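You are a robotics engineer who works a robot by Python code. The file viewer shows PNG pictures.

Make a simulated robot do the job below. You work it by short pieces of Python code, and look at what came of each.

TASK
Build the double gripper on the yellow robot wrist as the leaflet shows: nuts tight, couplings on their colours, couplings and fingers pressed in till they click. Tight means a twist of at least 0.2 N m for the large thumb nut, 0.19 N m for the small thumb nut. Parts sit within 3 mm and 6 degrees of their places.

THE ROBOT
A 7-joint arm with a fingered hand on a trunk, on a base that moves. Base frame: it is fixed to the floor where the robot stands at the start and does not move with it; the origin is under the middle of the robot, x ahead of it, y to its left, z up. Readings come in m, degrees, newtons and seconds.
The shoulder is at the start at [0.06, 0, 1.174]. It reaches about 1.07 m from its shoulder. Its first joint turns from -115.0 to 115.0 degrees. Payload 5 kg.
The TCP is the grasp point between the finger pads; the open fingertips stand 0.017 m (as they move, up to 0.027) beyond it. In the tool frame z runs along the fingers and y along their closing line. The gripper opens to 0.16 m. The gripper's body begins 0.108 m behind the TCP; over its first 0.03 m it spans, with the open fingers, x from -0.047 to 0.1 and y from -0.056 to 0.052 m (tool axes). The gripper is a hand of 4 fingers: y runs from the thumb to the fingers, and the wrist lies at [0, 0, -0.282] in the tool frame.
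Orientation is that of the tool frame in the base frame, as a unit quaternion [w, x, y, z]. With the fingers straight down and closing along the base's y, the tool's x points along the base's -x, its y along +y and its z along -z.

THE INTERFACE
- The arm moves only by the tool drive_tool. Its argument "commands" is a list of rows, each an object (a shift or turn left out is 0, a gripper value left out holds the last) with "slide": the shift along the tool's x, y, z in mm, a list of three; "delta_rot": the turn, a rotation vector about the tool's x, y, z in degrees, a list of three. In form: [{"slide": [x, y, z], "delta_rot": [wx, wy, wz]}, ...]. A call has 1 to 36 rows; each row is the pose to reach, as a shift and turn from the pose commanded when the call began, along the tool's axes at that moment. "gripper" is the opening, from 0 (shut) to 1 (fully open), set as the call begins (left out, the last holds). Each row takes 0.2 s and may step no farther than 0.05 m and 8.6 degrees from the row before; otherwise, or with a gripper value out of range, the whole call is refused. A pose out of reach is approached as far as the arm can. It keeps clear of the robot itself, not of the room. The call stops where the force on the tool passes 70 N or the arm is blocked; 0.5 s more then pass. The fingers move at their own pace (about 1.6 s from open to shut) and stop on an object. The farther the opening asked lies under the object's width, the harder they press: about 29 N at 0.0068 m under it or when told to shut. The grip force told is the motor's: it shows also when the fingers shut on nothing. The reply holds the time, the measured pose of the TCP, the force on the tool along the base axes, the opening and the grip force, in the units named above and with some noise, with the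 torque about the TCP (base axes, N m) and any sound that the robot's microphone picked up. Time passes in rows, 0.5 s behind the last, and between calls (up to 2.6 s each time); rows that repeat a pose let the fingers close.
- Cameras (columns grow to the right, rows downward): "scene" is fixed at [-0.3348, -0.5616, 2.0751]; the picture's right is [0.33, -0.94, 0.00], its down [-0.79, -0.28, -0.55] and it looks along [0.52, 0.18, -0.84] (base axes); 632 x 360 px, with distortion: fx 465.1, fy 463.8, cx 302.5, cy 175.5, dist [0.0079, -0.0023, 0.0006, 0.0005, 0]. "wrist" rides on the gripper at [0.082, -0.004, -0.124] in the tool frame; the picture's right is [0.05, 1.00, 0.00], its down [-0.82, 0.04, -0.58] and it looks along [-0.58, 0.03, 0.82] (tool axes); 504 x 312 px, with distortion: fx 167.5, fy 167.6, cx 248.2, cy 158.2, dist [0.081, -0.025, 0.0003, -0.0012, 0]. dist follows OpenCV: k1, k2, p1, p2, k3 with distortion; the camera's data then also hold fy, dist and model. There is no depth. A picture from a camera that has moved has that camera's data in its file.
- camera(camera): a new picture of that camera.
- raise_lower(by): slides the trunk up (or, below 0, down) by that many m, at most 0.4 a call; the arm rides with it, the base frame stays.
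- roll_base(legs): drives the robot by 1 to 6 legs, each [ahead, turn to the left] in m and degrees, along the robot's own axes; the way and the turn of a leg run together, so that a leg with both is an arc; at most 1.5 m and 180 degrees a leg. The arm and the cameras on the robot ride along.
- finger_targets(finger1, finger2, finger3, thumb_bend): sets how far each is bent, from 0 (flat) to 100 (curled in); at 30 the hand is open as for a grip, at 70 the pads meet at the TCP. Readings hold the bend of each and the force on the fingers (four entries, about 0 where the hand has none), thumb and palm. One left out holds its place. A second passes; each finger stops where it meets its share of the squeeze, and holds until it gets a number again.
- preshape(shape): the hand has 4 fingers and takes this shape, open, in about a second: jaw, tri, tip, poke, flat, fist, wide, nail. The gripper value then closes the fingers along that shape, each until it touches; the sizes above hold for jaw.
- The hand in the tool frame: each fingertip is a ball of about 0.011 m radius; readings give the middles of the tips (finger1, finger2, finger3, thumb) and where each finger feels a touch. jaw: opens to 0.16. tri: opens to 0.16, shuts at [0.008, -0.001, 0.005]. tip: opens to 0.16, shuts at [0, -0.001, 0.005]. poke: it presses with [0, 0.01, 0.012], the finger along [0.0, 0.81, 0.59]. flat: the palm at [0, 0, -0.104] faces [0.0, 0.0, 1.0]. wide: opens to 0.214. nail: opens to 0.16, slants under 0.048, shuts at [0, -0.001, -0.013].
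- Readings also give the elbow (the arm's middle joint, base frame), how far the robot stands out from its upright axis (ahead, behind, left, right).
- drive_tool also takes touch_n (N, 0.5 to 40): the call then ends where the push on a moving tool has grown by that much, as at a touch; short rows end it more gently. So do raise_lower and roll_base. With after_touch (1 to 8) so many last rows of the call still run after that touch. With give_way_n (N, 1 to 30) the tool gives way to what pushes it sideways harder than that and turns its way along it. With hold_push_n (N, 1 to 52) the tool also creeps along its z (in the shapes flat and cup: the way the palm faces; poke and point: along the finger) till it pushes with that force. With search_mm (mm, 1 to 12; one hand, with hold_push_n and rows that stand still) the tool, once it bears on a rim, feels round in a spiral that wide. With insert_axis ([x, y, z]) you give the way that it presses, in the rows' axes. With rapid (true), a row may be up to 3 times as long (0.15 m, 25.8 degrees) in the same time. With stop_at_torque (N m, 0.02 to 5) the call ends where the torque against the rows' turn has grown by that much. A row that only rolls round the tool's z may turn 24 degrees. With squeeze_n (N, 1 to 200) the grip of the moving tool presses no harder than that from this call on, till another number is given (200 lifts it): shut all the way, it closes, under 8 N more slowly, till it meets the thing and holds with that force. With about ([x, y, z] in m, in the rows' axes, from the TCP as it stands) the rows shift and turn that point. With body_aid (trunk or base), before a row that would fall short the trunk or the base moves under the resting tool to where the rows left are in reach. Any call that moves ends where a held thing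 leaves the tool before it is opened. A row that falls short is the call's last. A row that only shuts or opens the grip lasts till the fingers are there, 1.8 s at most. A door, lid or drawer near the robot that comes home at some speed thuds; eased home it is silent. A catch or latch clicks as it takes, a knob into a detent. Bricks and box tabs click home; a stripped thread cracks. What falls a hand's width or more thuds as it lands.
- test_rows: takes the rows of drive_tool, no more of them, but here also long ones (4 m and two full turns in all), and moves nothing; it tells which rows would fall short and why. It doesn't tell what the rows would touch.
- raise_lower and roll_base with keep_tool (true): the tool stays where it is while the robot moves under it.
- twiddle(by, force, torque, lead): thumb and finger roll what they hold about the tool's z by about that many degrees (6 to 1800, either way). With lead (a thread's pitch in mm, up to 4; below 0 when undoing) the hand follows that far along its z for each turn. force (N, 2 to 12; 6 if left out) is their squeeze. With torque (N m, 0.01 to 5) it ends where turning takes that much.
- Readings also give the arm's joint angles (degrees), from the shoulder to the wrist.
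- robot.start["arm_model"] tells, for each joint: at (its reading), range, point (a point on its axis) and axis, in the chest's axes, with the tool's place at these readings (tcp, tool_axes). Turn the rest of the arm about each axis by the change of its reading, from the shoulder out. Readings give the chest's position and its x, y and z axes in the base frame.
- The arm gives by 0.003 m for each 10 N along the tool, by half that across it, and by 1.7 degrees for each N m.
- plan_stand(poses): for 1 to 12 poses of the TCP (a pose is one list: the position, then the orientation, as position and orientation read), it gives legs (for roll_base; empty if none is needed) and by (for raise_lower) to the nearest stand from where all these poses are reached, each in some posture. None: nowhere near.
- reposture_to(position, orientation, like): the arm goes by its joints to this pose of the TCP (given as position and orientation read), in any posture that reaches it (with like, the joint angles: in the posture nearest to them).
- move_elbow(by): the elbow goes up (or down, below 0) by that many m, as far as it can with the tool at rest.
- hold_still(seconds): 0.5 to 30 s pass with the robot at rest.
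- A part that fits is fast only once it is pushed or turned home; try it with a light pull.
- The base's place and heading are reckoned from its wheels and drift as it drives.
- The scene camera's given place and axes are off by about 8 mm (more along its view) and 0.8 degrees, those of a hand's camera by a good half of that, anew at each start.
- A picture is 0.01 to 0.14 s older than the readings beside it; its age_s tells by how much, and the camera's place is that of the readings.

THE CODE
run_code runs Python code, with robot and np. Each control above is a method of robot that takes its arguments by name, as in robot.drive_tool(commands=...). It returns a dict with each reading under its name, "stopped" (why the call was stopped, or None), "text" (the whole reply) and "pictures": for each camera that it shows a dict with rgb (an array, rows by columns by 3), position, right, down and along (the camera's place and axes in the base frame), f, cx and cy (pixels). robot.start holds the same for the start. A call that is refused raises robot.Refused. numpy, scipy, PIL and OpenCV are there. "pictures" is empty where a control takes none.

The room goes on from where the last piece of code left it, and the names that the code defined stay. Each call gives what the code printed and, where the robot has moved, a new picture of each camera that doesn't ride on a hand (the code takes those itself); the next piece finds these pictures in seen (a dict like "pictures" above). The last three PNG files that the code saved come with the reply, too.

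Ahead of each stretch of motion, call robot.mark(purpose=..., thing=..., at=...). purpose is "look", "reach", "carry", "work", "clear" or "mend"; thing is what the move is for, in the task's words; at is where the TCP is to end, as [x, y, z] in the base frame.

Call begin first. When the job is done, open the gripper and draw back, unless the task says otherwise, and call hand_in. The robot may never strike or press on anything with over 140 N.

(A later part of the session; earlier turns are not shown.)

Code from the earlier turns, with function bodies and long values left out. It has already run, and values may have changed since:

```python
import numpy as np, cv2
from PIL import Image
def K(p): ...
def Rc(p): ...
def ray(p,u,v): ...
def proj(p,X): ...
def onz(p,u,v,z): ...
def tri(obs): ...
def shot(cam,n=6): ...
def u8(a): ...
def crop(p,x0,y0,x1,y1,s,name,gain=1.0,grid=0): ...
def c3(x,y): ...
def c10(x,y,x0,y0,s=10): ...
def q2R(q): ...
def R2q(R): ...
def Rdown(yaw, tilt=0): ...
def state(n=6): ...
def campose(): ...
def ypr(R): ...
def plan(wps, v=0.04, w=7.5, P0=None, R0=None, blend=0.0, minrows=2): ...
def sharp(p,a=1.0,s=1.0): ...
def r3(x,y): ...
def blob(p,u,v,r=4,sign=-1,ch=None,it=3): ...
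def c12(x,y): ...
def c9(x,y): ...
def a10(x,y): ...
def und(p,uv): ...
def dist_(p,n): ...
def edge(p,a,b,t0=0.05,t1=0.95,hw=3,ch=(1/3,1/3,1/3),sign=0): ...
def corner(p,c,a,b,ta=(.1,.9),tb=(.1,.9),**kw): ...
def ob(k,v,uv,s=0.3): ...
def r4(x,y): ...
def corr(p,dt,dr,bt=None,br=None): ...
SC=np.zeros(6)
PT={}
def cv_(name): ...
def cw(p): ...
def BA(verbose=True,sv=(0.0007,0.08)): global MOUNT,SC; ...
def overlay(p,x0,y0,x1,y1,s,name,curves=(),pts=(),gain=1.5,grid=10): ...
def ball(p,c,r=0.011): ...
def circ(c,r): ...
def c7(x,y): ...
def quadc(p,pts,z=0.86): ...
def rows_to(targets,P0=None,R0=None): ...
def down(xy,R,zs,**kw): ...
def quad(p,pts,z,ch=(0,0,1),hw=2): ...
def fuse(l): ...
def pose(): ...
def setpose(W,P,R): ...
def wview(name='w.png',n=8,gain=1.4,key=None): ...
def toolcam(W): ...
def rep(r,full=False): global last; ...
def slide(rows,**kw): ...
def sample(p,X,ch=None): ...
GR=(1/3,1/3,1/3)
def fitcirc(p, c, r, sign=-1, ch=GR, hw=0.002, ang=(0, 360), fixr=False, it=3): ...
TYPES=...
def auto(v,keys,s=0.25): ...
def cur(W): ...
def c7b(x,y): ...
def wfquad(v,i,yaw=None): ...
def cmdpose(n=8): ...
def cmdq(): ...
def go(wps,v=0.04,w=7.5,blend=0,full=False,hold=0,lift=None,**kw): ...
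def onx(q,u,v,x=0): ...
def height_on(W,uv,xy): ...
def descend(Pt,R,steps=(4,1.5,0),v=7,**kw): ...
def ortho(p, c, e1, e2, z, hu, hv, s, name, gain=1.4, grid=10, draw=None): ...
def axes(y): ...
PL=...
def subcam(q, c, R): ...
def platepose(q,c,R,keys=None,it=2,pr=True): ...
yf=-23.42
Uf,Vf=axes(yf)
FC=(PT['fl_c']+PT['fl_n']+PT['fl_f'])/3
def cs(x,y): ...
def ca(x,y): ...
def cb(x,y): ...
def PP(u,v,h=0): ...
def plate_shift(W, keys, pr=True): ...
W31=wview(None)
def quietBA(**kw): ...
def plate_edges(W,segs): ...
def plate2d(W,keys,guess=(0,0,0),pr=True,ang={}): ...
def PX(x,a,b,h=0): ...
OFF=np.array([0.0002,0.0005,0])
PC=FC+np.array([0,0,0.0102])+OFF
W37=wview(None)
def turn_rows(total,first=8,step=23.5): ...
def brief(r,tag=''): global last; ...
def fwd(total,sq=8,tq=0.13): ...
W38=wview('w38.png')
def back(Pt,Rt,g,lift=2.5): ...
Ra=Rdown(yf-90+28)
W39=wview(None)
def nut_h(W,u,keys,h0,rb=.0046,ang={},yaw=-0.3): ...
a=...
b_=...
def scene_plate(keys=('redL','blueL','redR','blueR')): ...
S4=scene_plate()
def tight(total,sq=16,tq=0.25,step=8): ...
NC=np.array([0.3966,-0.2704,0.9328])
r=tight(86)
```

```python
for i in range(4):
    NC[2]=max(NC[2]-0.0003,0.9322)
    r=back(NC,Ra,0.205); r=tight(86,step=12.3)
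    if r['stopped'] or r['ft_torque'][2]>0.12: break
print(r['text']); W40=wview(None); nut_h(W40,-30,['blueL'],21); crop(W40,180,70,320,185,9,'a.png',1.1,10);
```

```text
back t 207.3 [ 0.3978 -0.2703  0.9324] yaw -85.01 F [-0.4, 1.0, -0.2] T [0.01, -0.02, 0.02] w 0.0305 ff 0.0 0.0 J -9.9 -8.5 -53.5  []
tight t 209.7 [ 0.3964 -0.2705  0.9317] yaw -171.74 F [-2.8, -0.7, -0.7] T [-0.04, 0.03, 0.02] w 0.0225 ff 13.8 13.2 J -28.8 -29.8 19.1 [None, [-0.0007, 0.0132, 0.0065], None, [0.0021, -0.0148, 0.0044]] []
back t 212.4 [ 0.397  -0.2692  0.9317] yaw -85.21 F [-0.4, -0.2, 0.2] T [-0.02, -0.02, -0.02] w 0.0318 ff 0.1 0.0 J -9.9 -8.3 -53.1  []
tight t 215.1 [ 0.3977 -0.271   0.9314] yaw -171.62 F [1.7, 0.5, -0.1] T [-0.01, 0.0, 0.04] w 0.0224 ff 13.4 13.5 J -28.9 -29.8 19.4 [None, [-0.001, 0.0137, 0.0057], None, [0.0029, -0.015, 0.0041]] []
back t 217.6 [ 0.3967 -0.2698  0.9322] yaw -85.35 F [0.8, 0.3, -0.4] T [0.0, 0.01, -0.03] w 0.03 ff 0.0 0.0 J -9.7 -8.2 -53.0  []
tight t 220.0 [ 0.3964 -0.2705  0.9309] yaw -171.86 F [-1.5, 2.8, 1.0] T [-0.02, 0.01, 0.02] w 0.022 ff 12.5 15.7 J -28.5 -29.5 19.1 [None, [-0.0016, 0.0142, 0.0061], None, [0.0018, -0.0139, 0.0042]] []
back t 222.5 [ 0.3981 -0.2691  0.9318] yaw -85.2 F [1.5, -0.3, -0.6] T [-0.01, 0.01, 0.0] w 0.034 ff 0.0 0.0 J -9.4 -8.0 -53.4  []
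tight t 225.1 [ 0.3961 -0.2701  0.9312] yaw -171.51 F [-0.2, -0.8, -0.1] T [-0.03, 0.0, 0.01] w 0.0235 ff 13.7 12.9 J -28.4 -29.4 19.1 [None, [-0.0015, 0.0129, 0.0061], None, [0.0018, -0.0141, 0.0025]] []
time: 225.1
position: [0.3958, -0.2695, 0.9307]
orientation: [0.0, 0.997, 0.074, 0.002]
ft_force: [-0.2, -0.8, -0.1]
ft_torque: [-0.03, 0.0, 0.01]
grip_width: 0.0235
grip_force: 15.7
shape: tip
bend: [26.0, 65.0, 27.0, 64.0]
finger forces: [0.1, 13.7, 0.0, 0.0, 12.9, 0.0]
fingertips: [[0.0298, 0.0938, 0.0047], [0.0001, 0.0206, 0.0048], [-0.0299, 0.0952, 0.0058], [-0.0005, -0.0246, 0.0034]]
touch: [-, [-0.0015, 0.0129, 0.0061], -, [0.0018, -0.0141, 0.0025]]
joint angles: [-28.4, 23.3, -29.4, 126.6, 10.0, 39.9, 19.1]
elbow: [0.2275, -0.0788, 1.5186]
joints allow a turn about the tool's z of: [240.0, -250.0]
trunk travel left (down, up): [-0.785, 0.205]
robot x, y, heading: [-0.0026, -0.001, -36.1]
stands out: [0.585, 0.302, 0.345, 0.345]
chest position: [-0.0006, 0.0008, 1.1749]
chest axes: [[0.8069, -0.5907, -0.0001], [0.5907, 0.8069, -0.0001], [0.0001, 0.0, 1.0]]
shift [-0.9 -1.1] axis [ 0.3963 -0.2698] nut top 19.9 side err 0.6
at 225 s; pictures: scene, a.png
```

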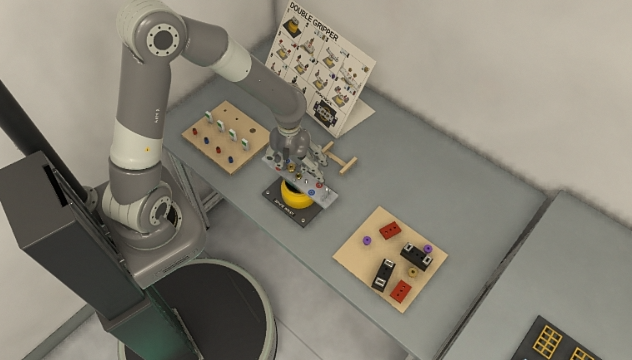

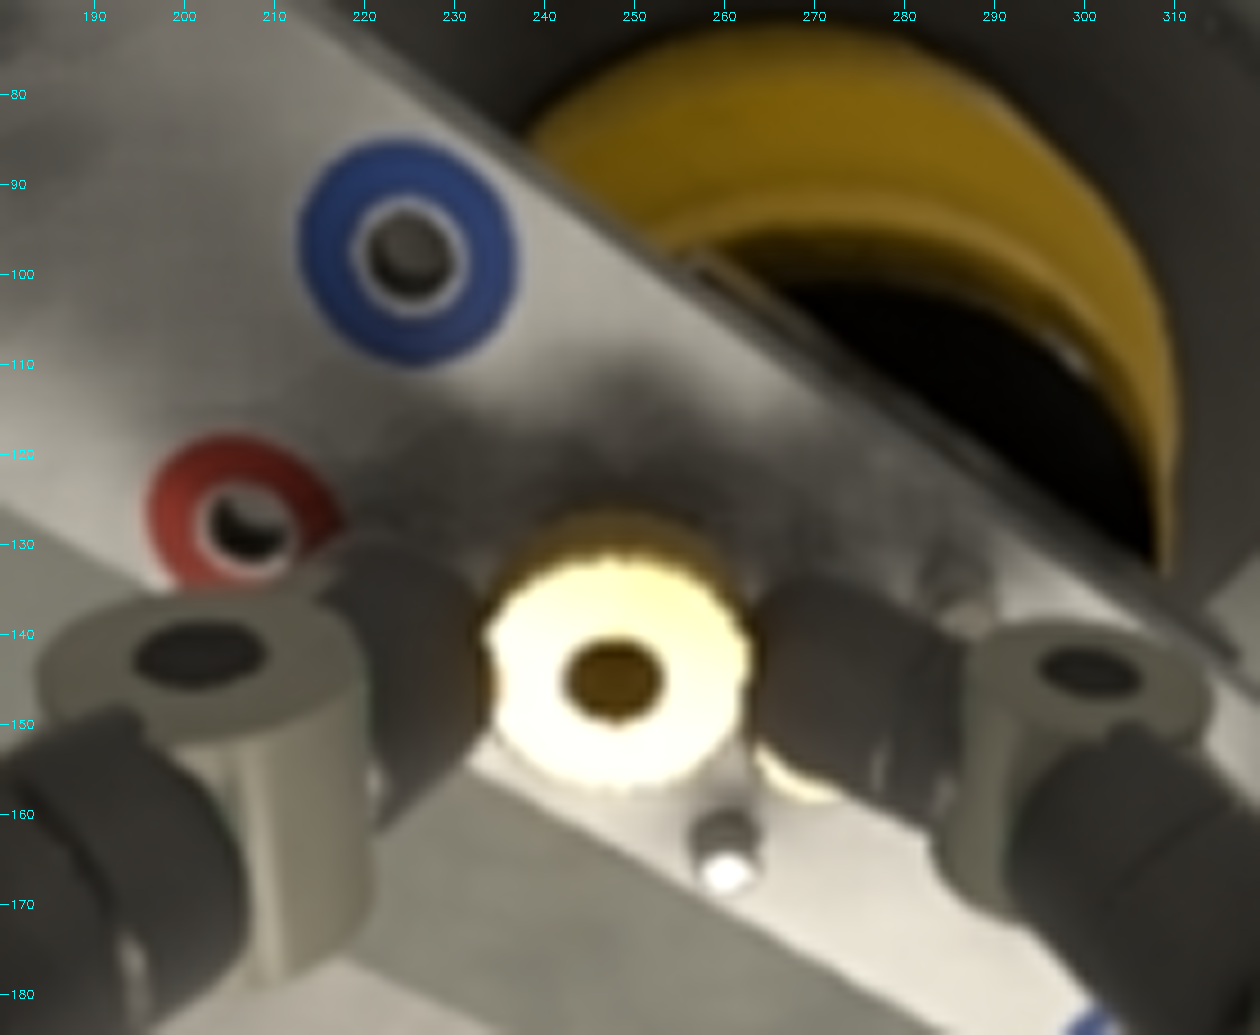

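```python
for i in range(4):
    r=back(NC,Ra,0.205); r=tight(86,step=12.3)
    if r['stopped'] or r['ft_torque'][2]>0.12: break
print(r['text']); W41=wview(None); nut_h(W41,-30,['blueL'],20); crop(W41,180,70,320,185,9,'a.png',1.1,10);
```

```text
back t 227.6 [ 0.3967 -0.2706  0.9325] yaw -85.47 F [0.3, 0.4, 0.1] T [0.03, -0.02, 0.01] w 0.0329 ff 0.0 0.0 J -9.7 -8.1 -52.6  []
tight t 230.8 [ 0.398  -0.2698  0.9318] yaw -170.72 F [0.1, 0.4, 0.5] T [-0.06, -0.04, 0.24] w 0.022 ff 15.7 15.8 J -28.3 -29.0 19.0 [None, [-0.0005, 0.0136, 0.0065], None, [0.0014, -0.014, 0.004]] ['stopped in row 8: the torque grew by the amount asked; the commanded pose is now the measured one']
time: 230.8
position: [0.3975, -0.2694, 0.9319]
orientation: [0.001, 0.997, 0.082, 0.0]
ft_force: [0.1, 0.4, 0.5]
ft_torque: [-0.06, -0.04, 0.24]
grip_width: 0.022
grip_force: 16.4
shape: tip
bend: [27.0, 65.0, 27.0, 64.0]
finger forces: [0.1, 15.7, 0.1, 0.0, 15.8, 0.1]
fingertips: [[0.0301, 0.0941, 0.0048], [0.0001, 0.0194, 0.0066], [-0.0307, 0.0952, 0.0053], [-0.0008, -0.0236, 0.0037]]
touch: [-, [-0.0005, 0.0136, 0.0065], -, [0.0014, -0.014, 0.004]]
joint angles: [-28.3, 23.5, -29.0, 126.4, 9.4, 40.0, 19.0]
elbow: [0.2287, -0.0797, 1.5185]
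joints allow a turn about the tool's z of: [240.0, -250.0]
trunk travel left (down, up): [-0.784, 0.206]
robot x, y, heading: [-0.0026, -0.001, -36.1]
stands out: [0.585, 0.302, 0.345, 0.345]
chest position: [-0.0006, 0.0008, 1.1751]
chest axes: [[0.807, -0.5906, 0.0], [0.5906, 0.807, -0.0001], [0.0001, 0.0001, 1.0]]
stopped in row 8: the torque grew by the amount asked; the commanded pose is now the measured one
shift [ 0.1 -0.8] axis [ 0.3973 -0.2695] nut top 20.0 side err 0.5
at 231 s; pictures: scene, a.png
```

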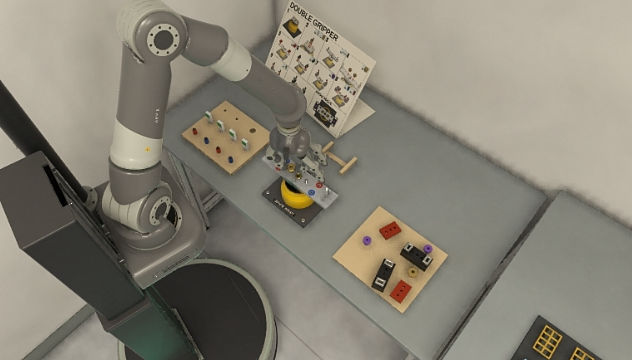

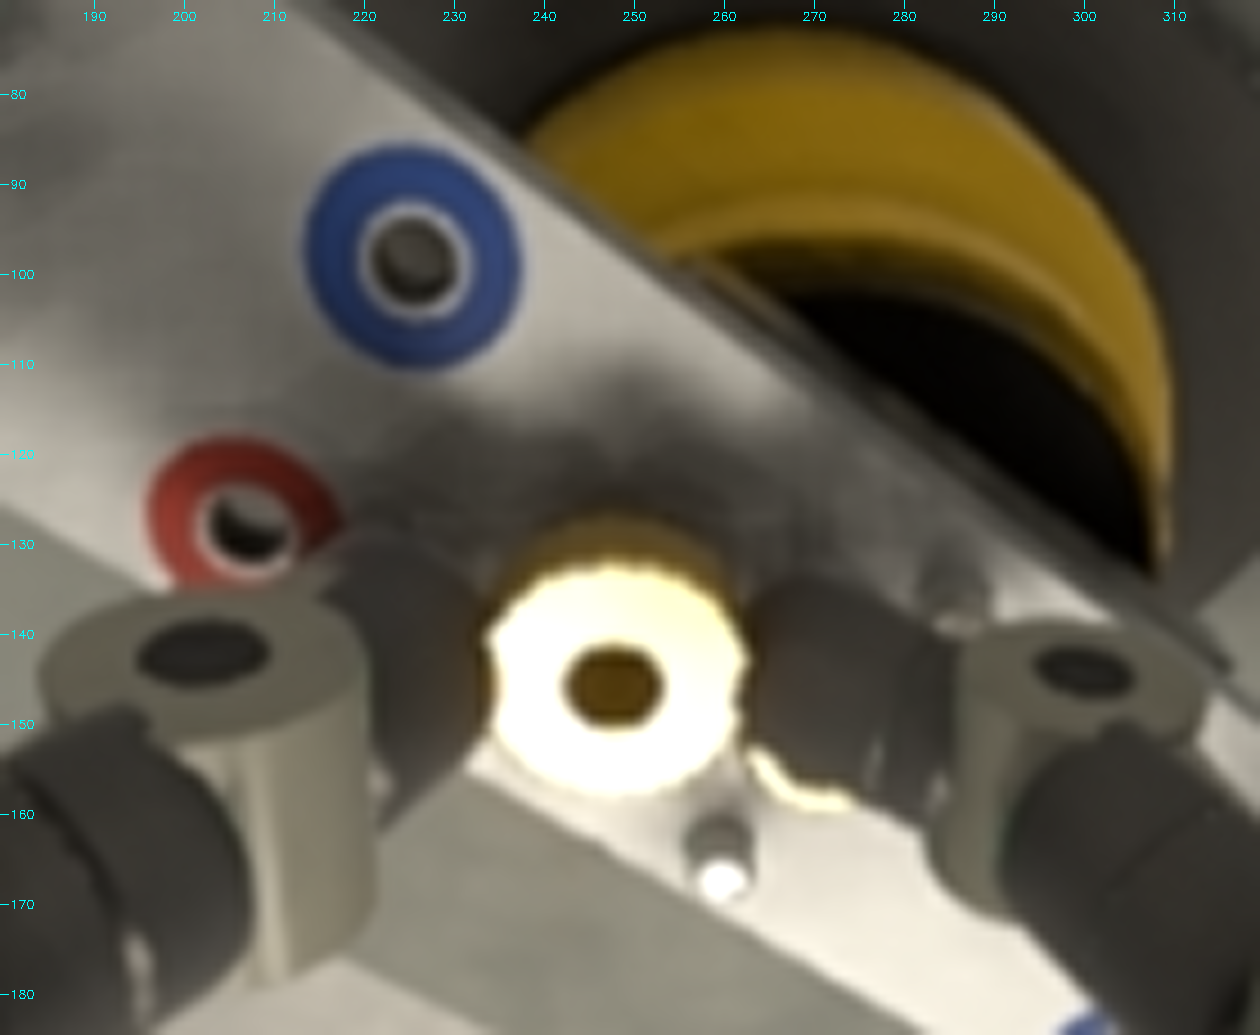

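```python
r=brief(robot.drive_tool(commands=[{'delta_rot':[0,0,a]} for a in (1,2,3,4,5,6,7,8)],stop_at_torque=0.08),'more')
```

```text
more t 233.7 [ 0.3973 -0.2705  0.9318] yaw -177.15 F [-1.3, -0.1, -0.2] T [0.0, -0.04, 0.29] w 0.0217 ff 16.1 16.4 J -29.6 -30.5 24.3 [None, [-0.0018, 0.0132, 0.0058], None, [0.0023, -0.0148, 0.0046]] ['stopped in row 8: the torque grew by the amount asked; the commanded pose is now the measured one']
at 234 s; pictures: scene
```

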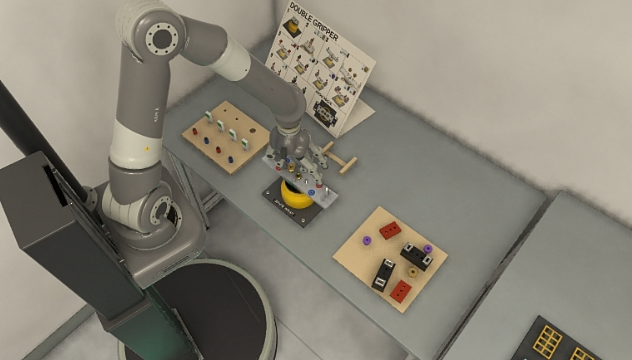

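```python
S5=shot('scene',12); qs=corr(S5,SC[:3],SC[3:])
ortho(qs,FC+Uf*0.34+Vf*0.0,Uf,Vf,0.8353,150,135,4,'a.png',1.3,20)
for k,r_ in (('br2',2.5),('pu1',2),('pu2',2),('r1c',2),('r2c',2)):
    c=onz(qs,*blob(S5,*proj(qs,PT[k])[0],r_),PT[k][2]); print(k,((c-PT[k])*1e3).round(1))
crop(S5,360,235,440,310,14,'b.png',1.4,10);
```

```text
br2 [ 0.5 -0.  -0. ]
pu1 [0.3 0.1 0. ]
pu2 [ 0.4 -0.1 -0. ]
r1c [ 0.8 -0.3 -0. ]
r2c [ 0.5 -0.4  0. ]
at 234 s; pictures: a.png, b.png
```

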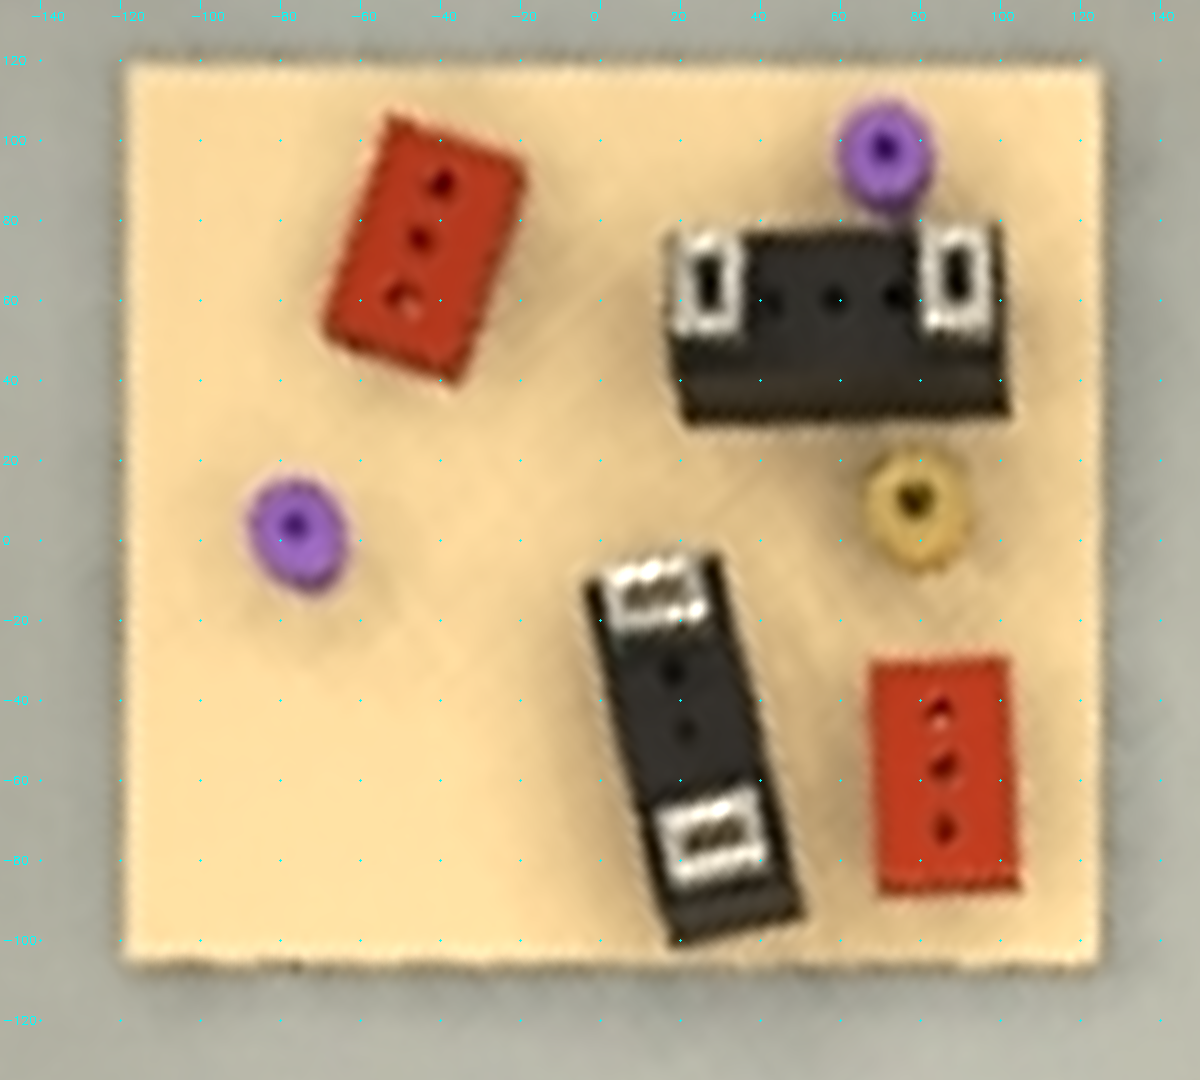

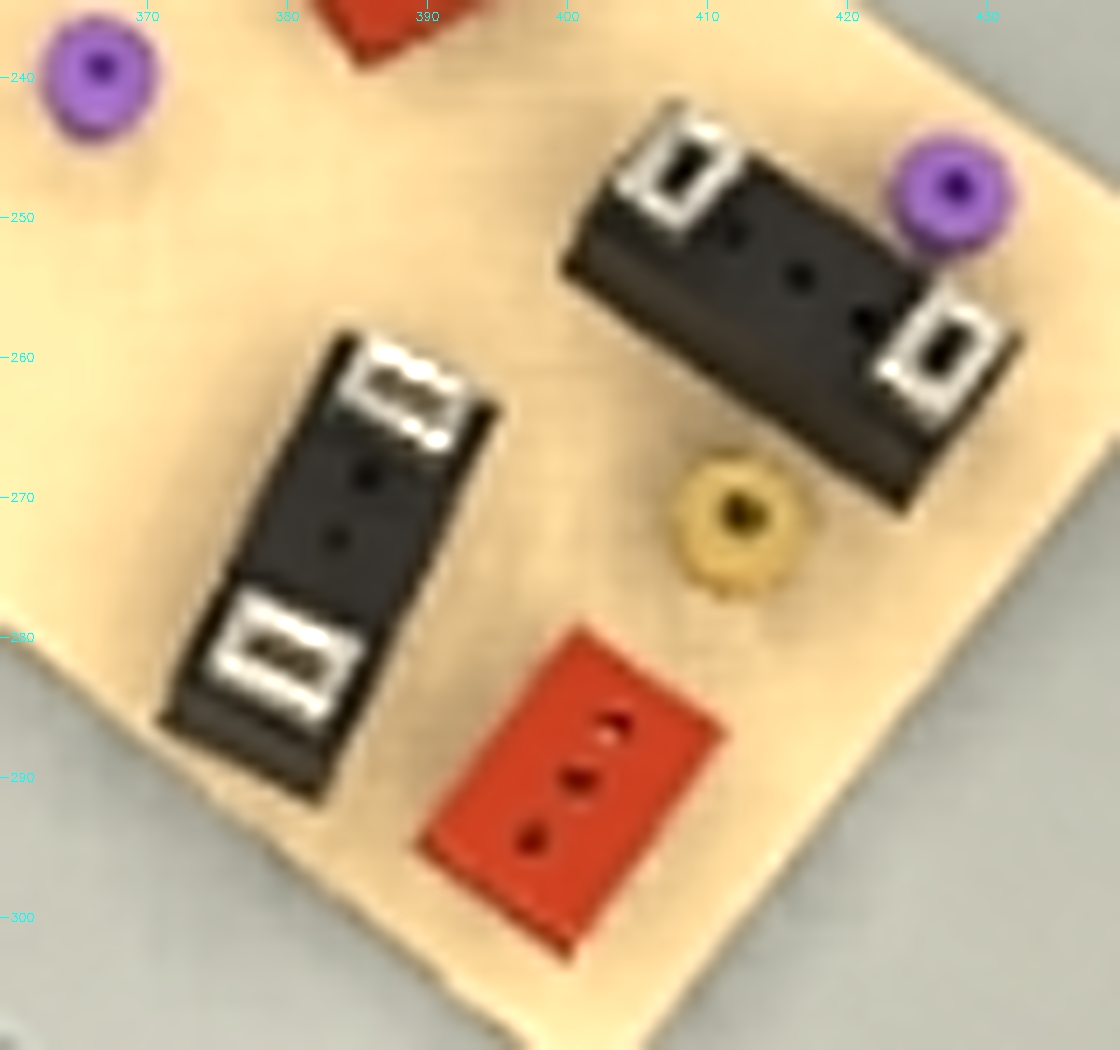

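```python
b=PT['br2']+OFF; robot.mark(purpose='clear',thing='large thumb nut',at=[0.397,-0.27,0.95])
r=slide([[0,0,-0.5],[0,0,-3],[0,0,-10]],gripper=0.24)
robot.mark(purpose='reach',thing='second large thumb nut',at=[b[0],b[1],0.827])
Rn=Rdown(-210.4); P0,R0=cmdq()
r=go([(P0+[0,-0.005,0.065],R0),(np.array([0.30,-0.50,1.005]),Rdown(-197)),(np.array([b[0],b[1],0.94]),Rn),(np.array([b[0],b[1],0.875]),Rn)],blend=1.0,v=0.045)
W42=wview('w42.png',key='W42')
bw=fitcirc(cw(W42),PT['br2'],.0046,-1,GR,hw=.003); print(bw,bw[0]-PT['br2'])
```

```text
t 235.6 P [ 0.3974 -0.2702  0.9423] ypr [-1.7761e+02  5.0000e-02  2.0000e-01] F [-0.6, -0.2, -0.9] T [0.04, -0.01, 0.03] w 0.039 gf 0.1 J [-30.5, 22.4, -31.5, 126.3, 9.1, 41.5, 25.5]
   tips [0.0007, 0.0312, 0.0056] [0.0003, -0.0314, 0.0041] ff [0.0, 0.1, 0.1, 0.0, 0.0, 0.0]
t 239.1 P [ 0.23   -0.686   0.8748] ypr [ 1.4955e+02 -8.0000e-02 -2.0000e-02] F [0.8, 0.7, -0.4] T [-0.03, -0.04, 0.01] w 0.0383 gf 0.0 J [18.5, 60.1, -34.2, 72.5, 16.4, 67.9, 7.9]
   tips [0.0003, 0.03, 0.0056] [0.0003, -0.0314, 0.0041] ff [0.0, 0.1, 0.0, 0.0, 0.0, 0.1]
    err to target (mm) [-0.5 -1.  -0.2]
(array([ 0.22944143, -0.68815368,  0.82772576]), np.float64(0.004709752763366091), 0.2048165047965624) [-0.00089254 -0.00263227  0.        ]
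at 239 s; pictures: scene, w42.png
```

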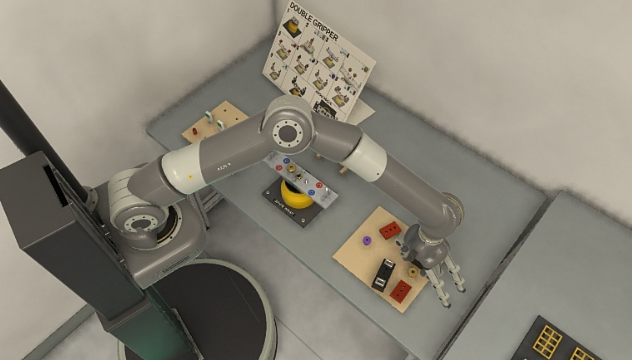

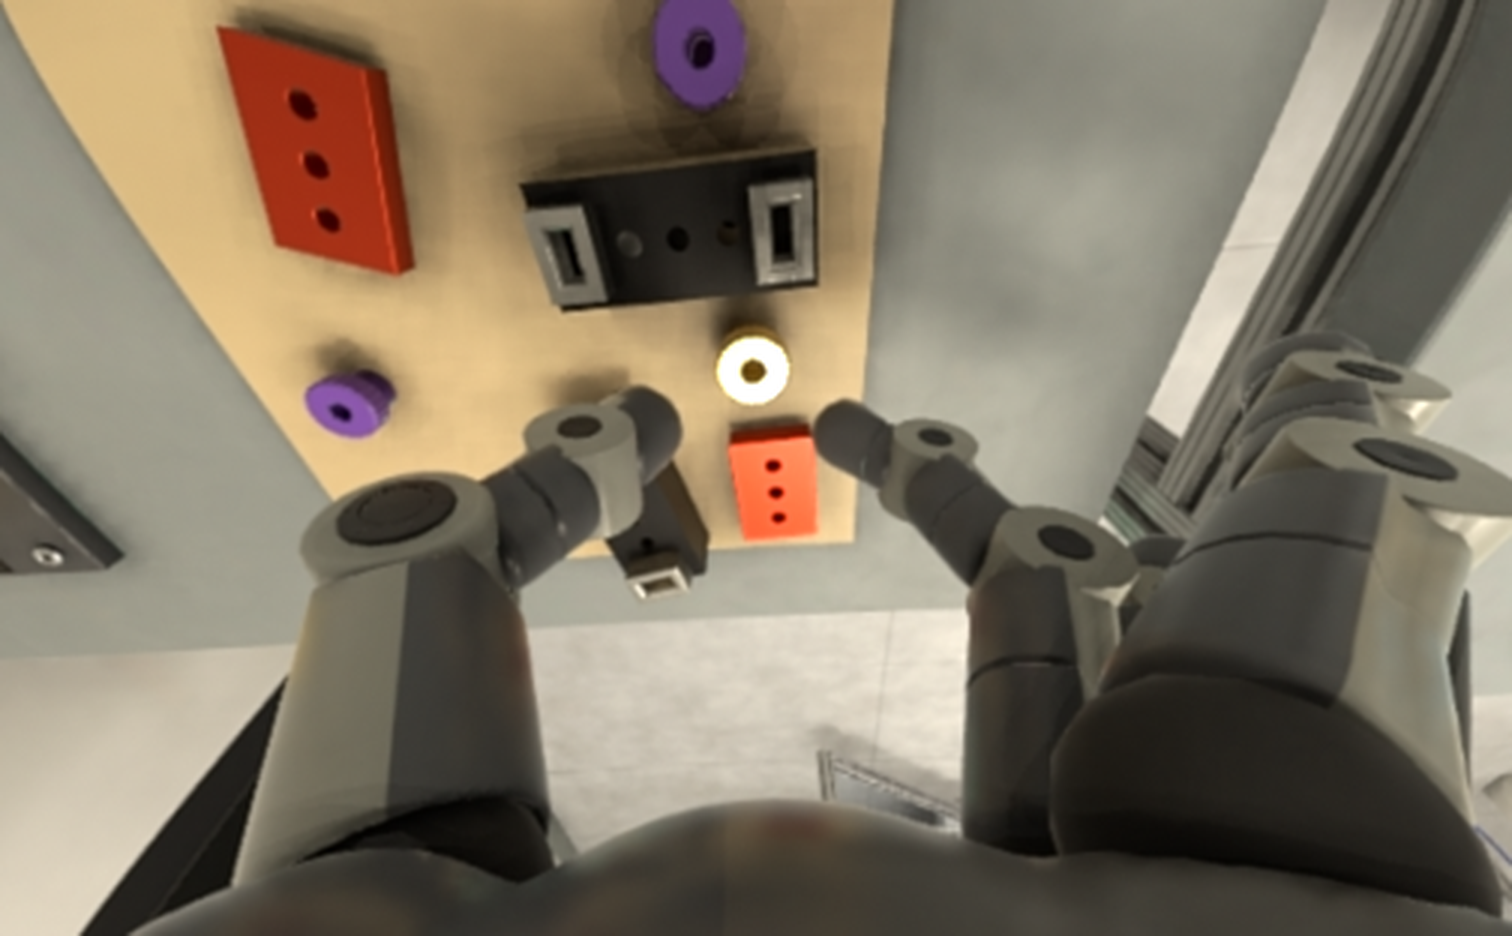

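```python
def to_cmd(Pw,k=0.5):
    # aim so that the measured pose ends at Pw: allow for part of the standing offset
    P0,R0=cmdq(); e=pose()[0]-P0; e[2]=0; return Pw-k*e
Pt=bw[0]-Rn@np.array([0,-0.001,0]); Pt[2]=0.8278; Pt=to_cmd(Pt)
r=descend(Pt,Rn,steps=(8,4,1.5,0),v=10,touch_n=2)
W43=wview(None); q=toolcam(W43); nt=fitcirc(q,[0,-.001,W43['P'][2]-PT['br1'][2]],.0046,-1,GR,hw=.002)[0]; print('nut in tool',nt)
assert not r['stopped']
r=slide([[nt[0]*1e3 if abs(nt[0])>.0007 else 0,0,0]]*5,gripper=0,squeeze_n=8)
W44=wview(None); q=toolcam(W44); nt=fitcirc(q,[0,-.001,W44['P'][2]-PT['br1'][2]],.0046,-1,GR,hw=.002)[0]; print('nut in tool',nt)
crop(W44,170,100,320,200,9,'a.png',1.3,10);
```

```text
t 241.8 P [ 0.2305 -0.6887  0.8277] ypr [ 1.4957e+02 -7.0000e-02  5.0000e-02] F [-0.2, -0.1, 0.7] T [-0.01, 0.04, -0.01] w 0.0383 gf 0.1 J [19.9, 64.5, -32.5, 71.0, 19.0, 64.0, 8.6]
   tips [0.0003, 0.03, 0.0056] [0.0003, -0.0314, 0.0041] ff [0.0, 0.1, 0.0, 0.0, 0.0, 0.0]
    err to target (mm) [ 1.4 -0.1 -0.1]
nut in tool [-9.34286239e-04 -1.34183437e-03 -4.96783923e-06]
t 244.1 P [ 0.2289 -0.6884  0.8272] ypr [ 1.4956e+02 -2.0000e-02  4.0000e-02] F [-0.3, -0.1, 0.7] T [-0.03, -0.02, 0.0] w 0.0227 gf 7.9 J [19.9, 64.5, -32.4, 71.1, 19.1, 63.8, 8.6]
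   tips [-0.0002, 0.0215, 0.0055] [-0.0003, -0.0249, 0.0043] ff [0.0, 6.5, 0.0, 0.0, 6.4, 0.0]
    mean force: [0.11, -0.05, 0.23]
    touch: [-, [-0.0007, 0.0136, 0.0065], -, [0.0018, -0.0128, 0.0039]]
nut in tool [-0.00126919 -0.00010987 -0.00057076]
at 244 s; pictures: scene, a.png
```

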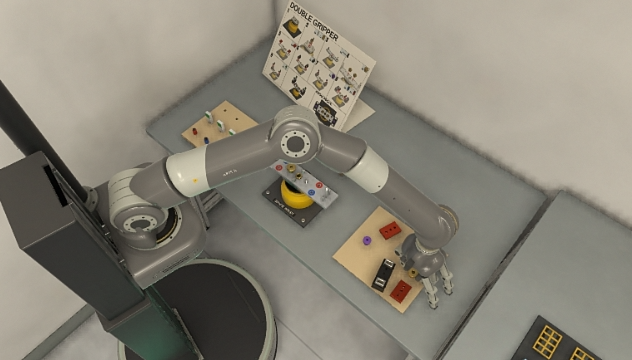

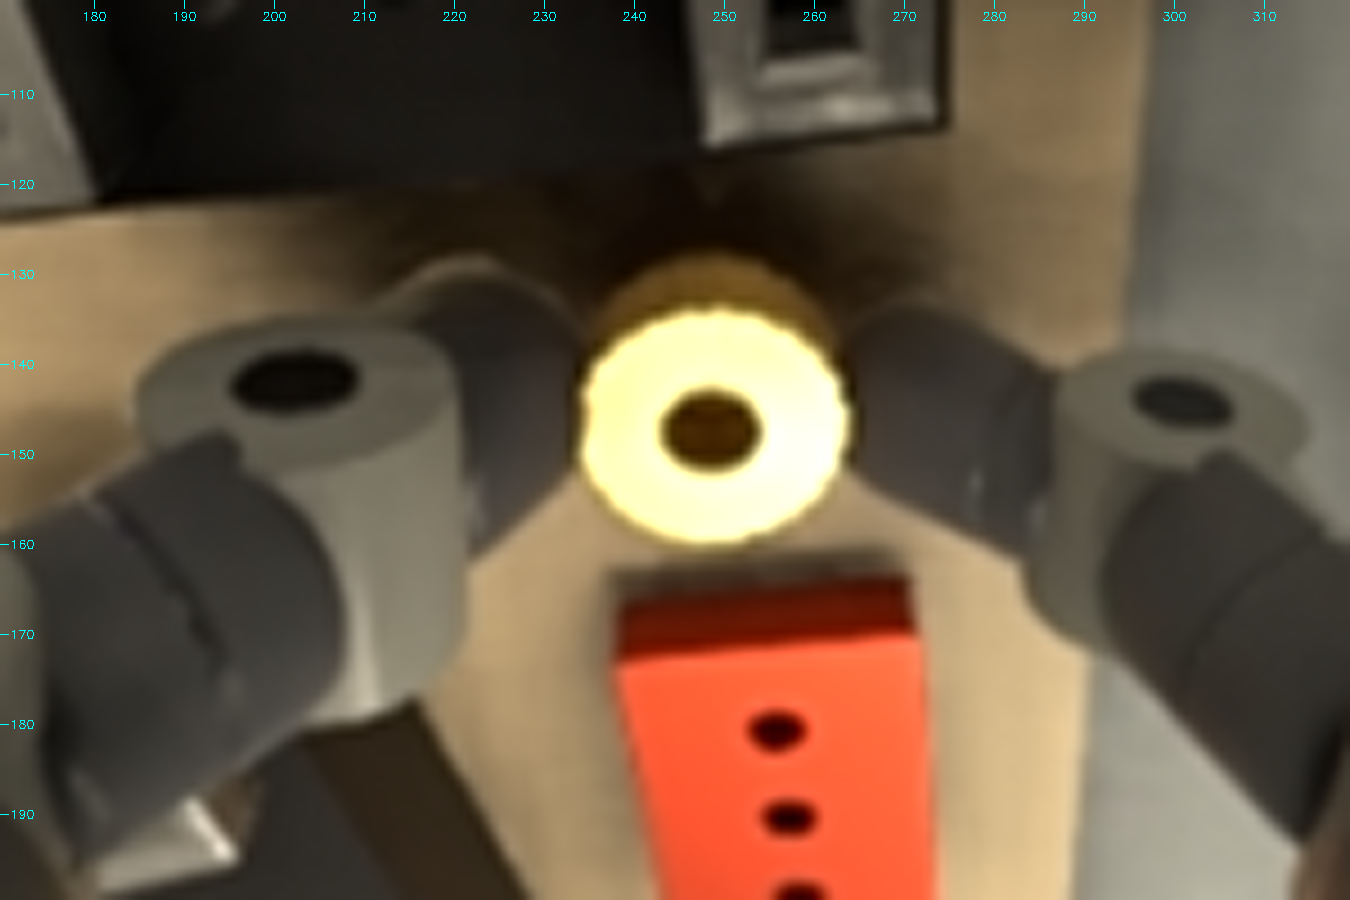

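```python
Rs=Rdown(yf-90+58); st=PP(30,0); Pt=st-Rs@np.array([-0.0015,0,0]); Pt[2]=0.958
robot.mark(purpose='carry',thing='second large thumb nut',at=[Pt[0],Pt[1],0.938])
P0,R0=cmdq()
r=go([(P0+[0.005,0.01,0.11],Rdown(-195)),(np.array([0.29,-0.50,1.02]),Rdown(-125)),(Pt+[-0.012,-0.025,0.055],Rdown(yf-90+52)),(Pt,Rs)],blend=1.0,v=0.045,w=8.1,lift=[2,7,16])
W45=wview('w45.png'); crop(W45,190,85,310,185,10,'a.png',1.5,10)
q=toolcam(W45); nt=fitcirc(q,nt,.0046,-1,GR,hw=.002)[0]; print('nut in tool',nt)
```

```text
t 249.6 P [ 0.3727 -0.3234  0.9573] ypr [-55.97   0.1   -0.17] F [-0.5, 0.0, -1.0] T [0.01, -0.03, -0.01] w 0.0223 gf 7.4 J [3.9, 19.4, -1.5, 123.4, -10.7, 43.4, -87.4]
   tips [-0.0002, 0.0215, 0.0055] [-0.0003, -0.0249, 0.0043] ff [0.0, 6.3, 0.1, 0.0, 6.4, 0.1]
    touch: [-, [-0.0011, 0.0129, 0.006], -, [0.0009, -0.0133, 0.0037]]
    err to target (mm) [ 0.3 -0.9 -0.7]
nut in tool [-1.19930520e-03  4.60522085e-05 -5.70759692e-04]
at 250 s; pictures: scene, w45.png, a.png
```

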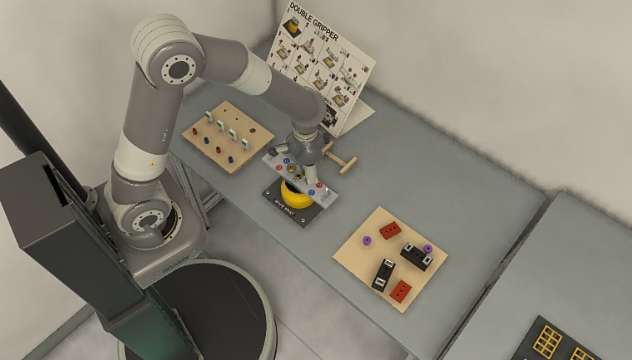

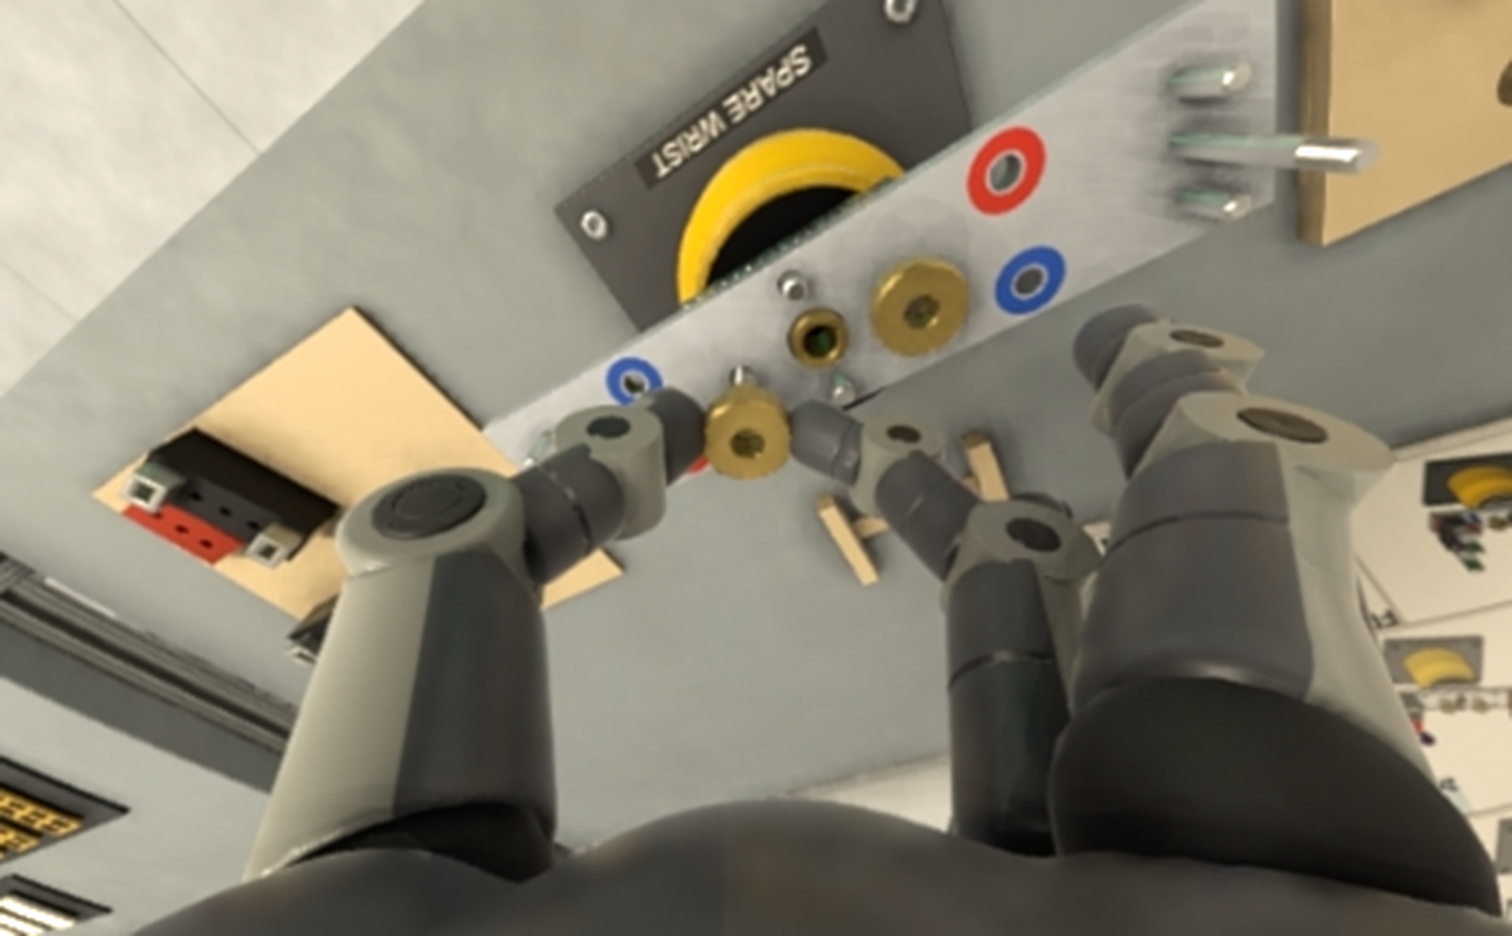

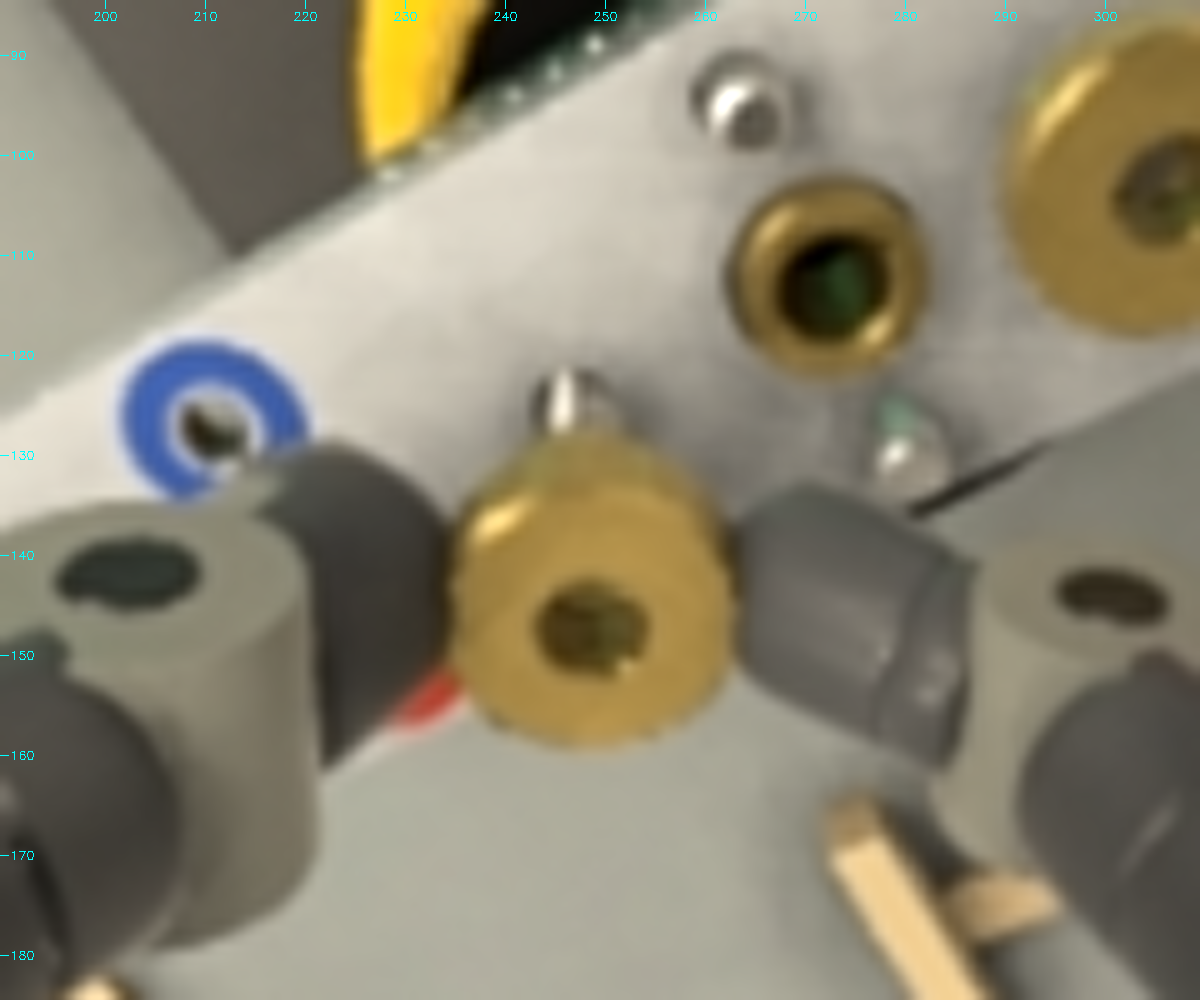

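```python
px=plate2d(W45,['redL','blueL','blueR'],ang={'blueR':(90,300)})
q=cw(W45); c=fitcirc(q,PX(px,0,0,3),.006,-1,GR,hw=.002)[0]; print('sleeve vs plate',((c-PX(px,0,0,3))*1e3).round(1))
for h in (19,20,21): c=fitcirc(q,PX(px,-30,0,h),.0046,-1,GR,hw=.002)[0]; print('nut',h,((c-PX(px,-30,0,h))*1e3).round(1))
s_t=W45['R'].T@(PX(px,30,0)-W45['P']); print('stud in tool',s_t)
overlay(q,225,110,275,165,20,'a.png',[(circ(PX(px,30,0),.004),(0,255,0)),(circ(PX(px,30,0,11.8),.004),(0,255,0))],gain=1.5)
```

```text
plate u,v,yaw [ 1.65  0.19 -0.61] res [[0.1, 0.1], [0.1, -0.2], [-0.9, 0.0]]
sleeve vs plate [ 0.3 -0.4  0. ]
nut 19 [1.  0.2 0. ]
nut 20 [0.6 0.3 0. ]
nut 21 [0.1 0.3 0. ]
stud in tool [-0.0013777  -0.00106628  0.04679276]
at 250 s; pictures: a.png
```

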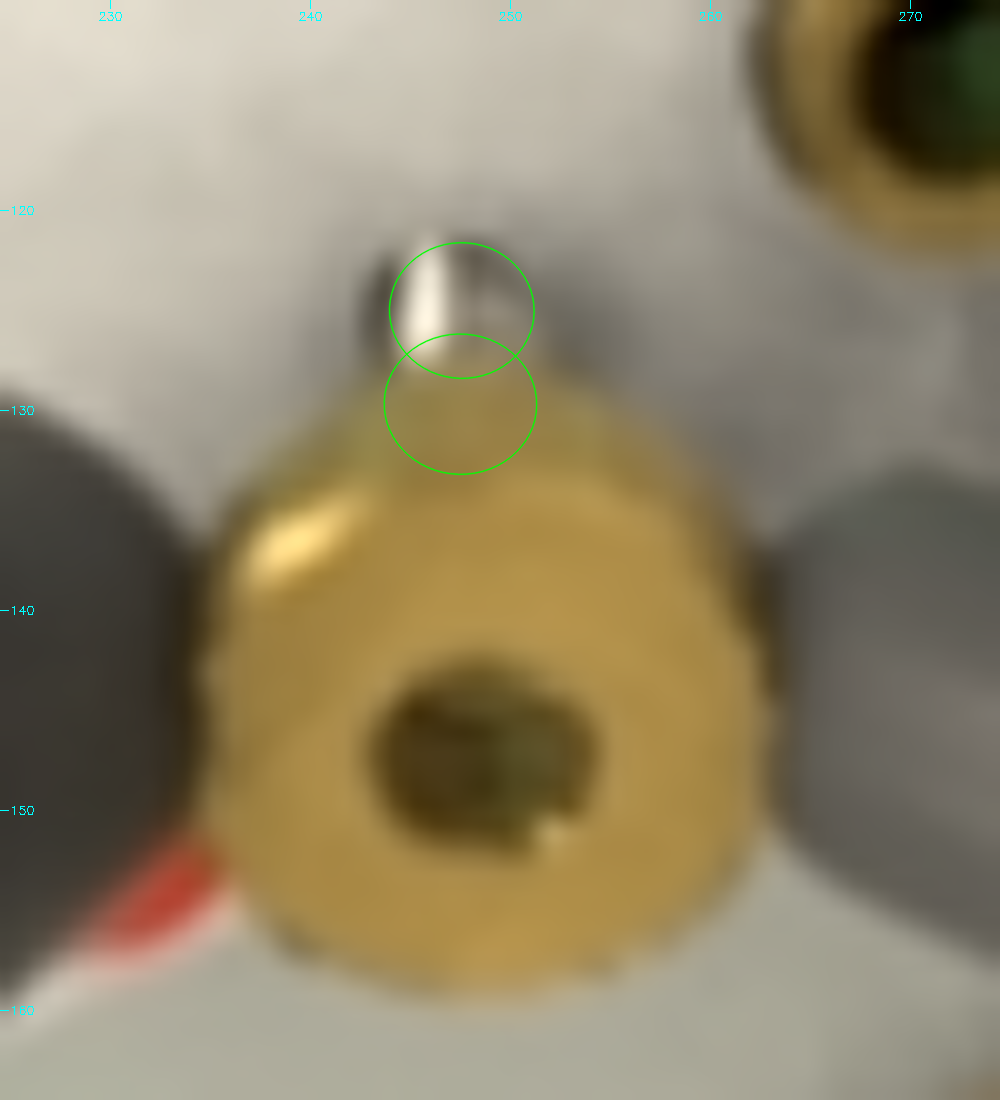

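```python
r=slide([[0.3,-1.2,z] for z in [4,9,12,14]+list(np.arange(15,27.1,1.0))],touch_n=2)
W46=wview(None); q=toolcam(W46); print('nut in tool',fitcirc(q,nt,.0046,-1,GR,hw=.002)[0]); axp,zt=nut_h(W46,30,['redL','blueL'],26,yaw=-0.6); cmdpose()
crop(W46,190,95,310,185,10,'a.png',1.5,10);
```

```text
t 252.7 P [ 0.3731 -0.3235  0.936 ] ypr [-55.42   0.15  -0.09] F [-0.3, 0.8, -0.7] T [0.02, -0.04, -0.02] w 0.0222 gf 7.9 J [4.3, 21.8, -1.2, 123.9, -9.7, 40.0, -87.1]
   tips [-0.0002, 0.0215, 0.0055] [-0.0003, -0.0249, 0.0043] ff [0.1, 6.6, 0.0, 0.0, 6.2, 0.0]
    touch: [-, [-0.0006, 0.0128, 0.0061], -, [0.0008, -0.014, 0.0041]]
    stopped in row 13: the force on the tool changed by as much as was asked; the commanded pose now lies on the row's line, as far along as the tool got
nut in tool [-0.00112798 -0.00014612 -0.00057076]
shift [-0.2 -1.1] axis [ 0.3727 -0.3247] nut top 26.7 side err 0.8
cmd [ 0.3725 -0.3233  0.937 ] [-5.552e+01  1.900e-01 -4.000e-02] rms 0.27 meas-cmd (tool, mm) [-0.5  0.4  1. ] tips [[-0.0001, 0.0209, 0.0059], [0.0, -0.024, 0.0042]]
at 253 s; pictures: scene, a.png
```

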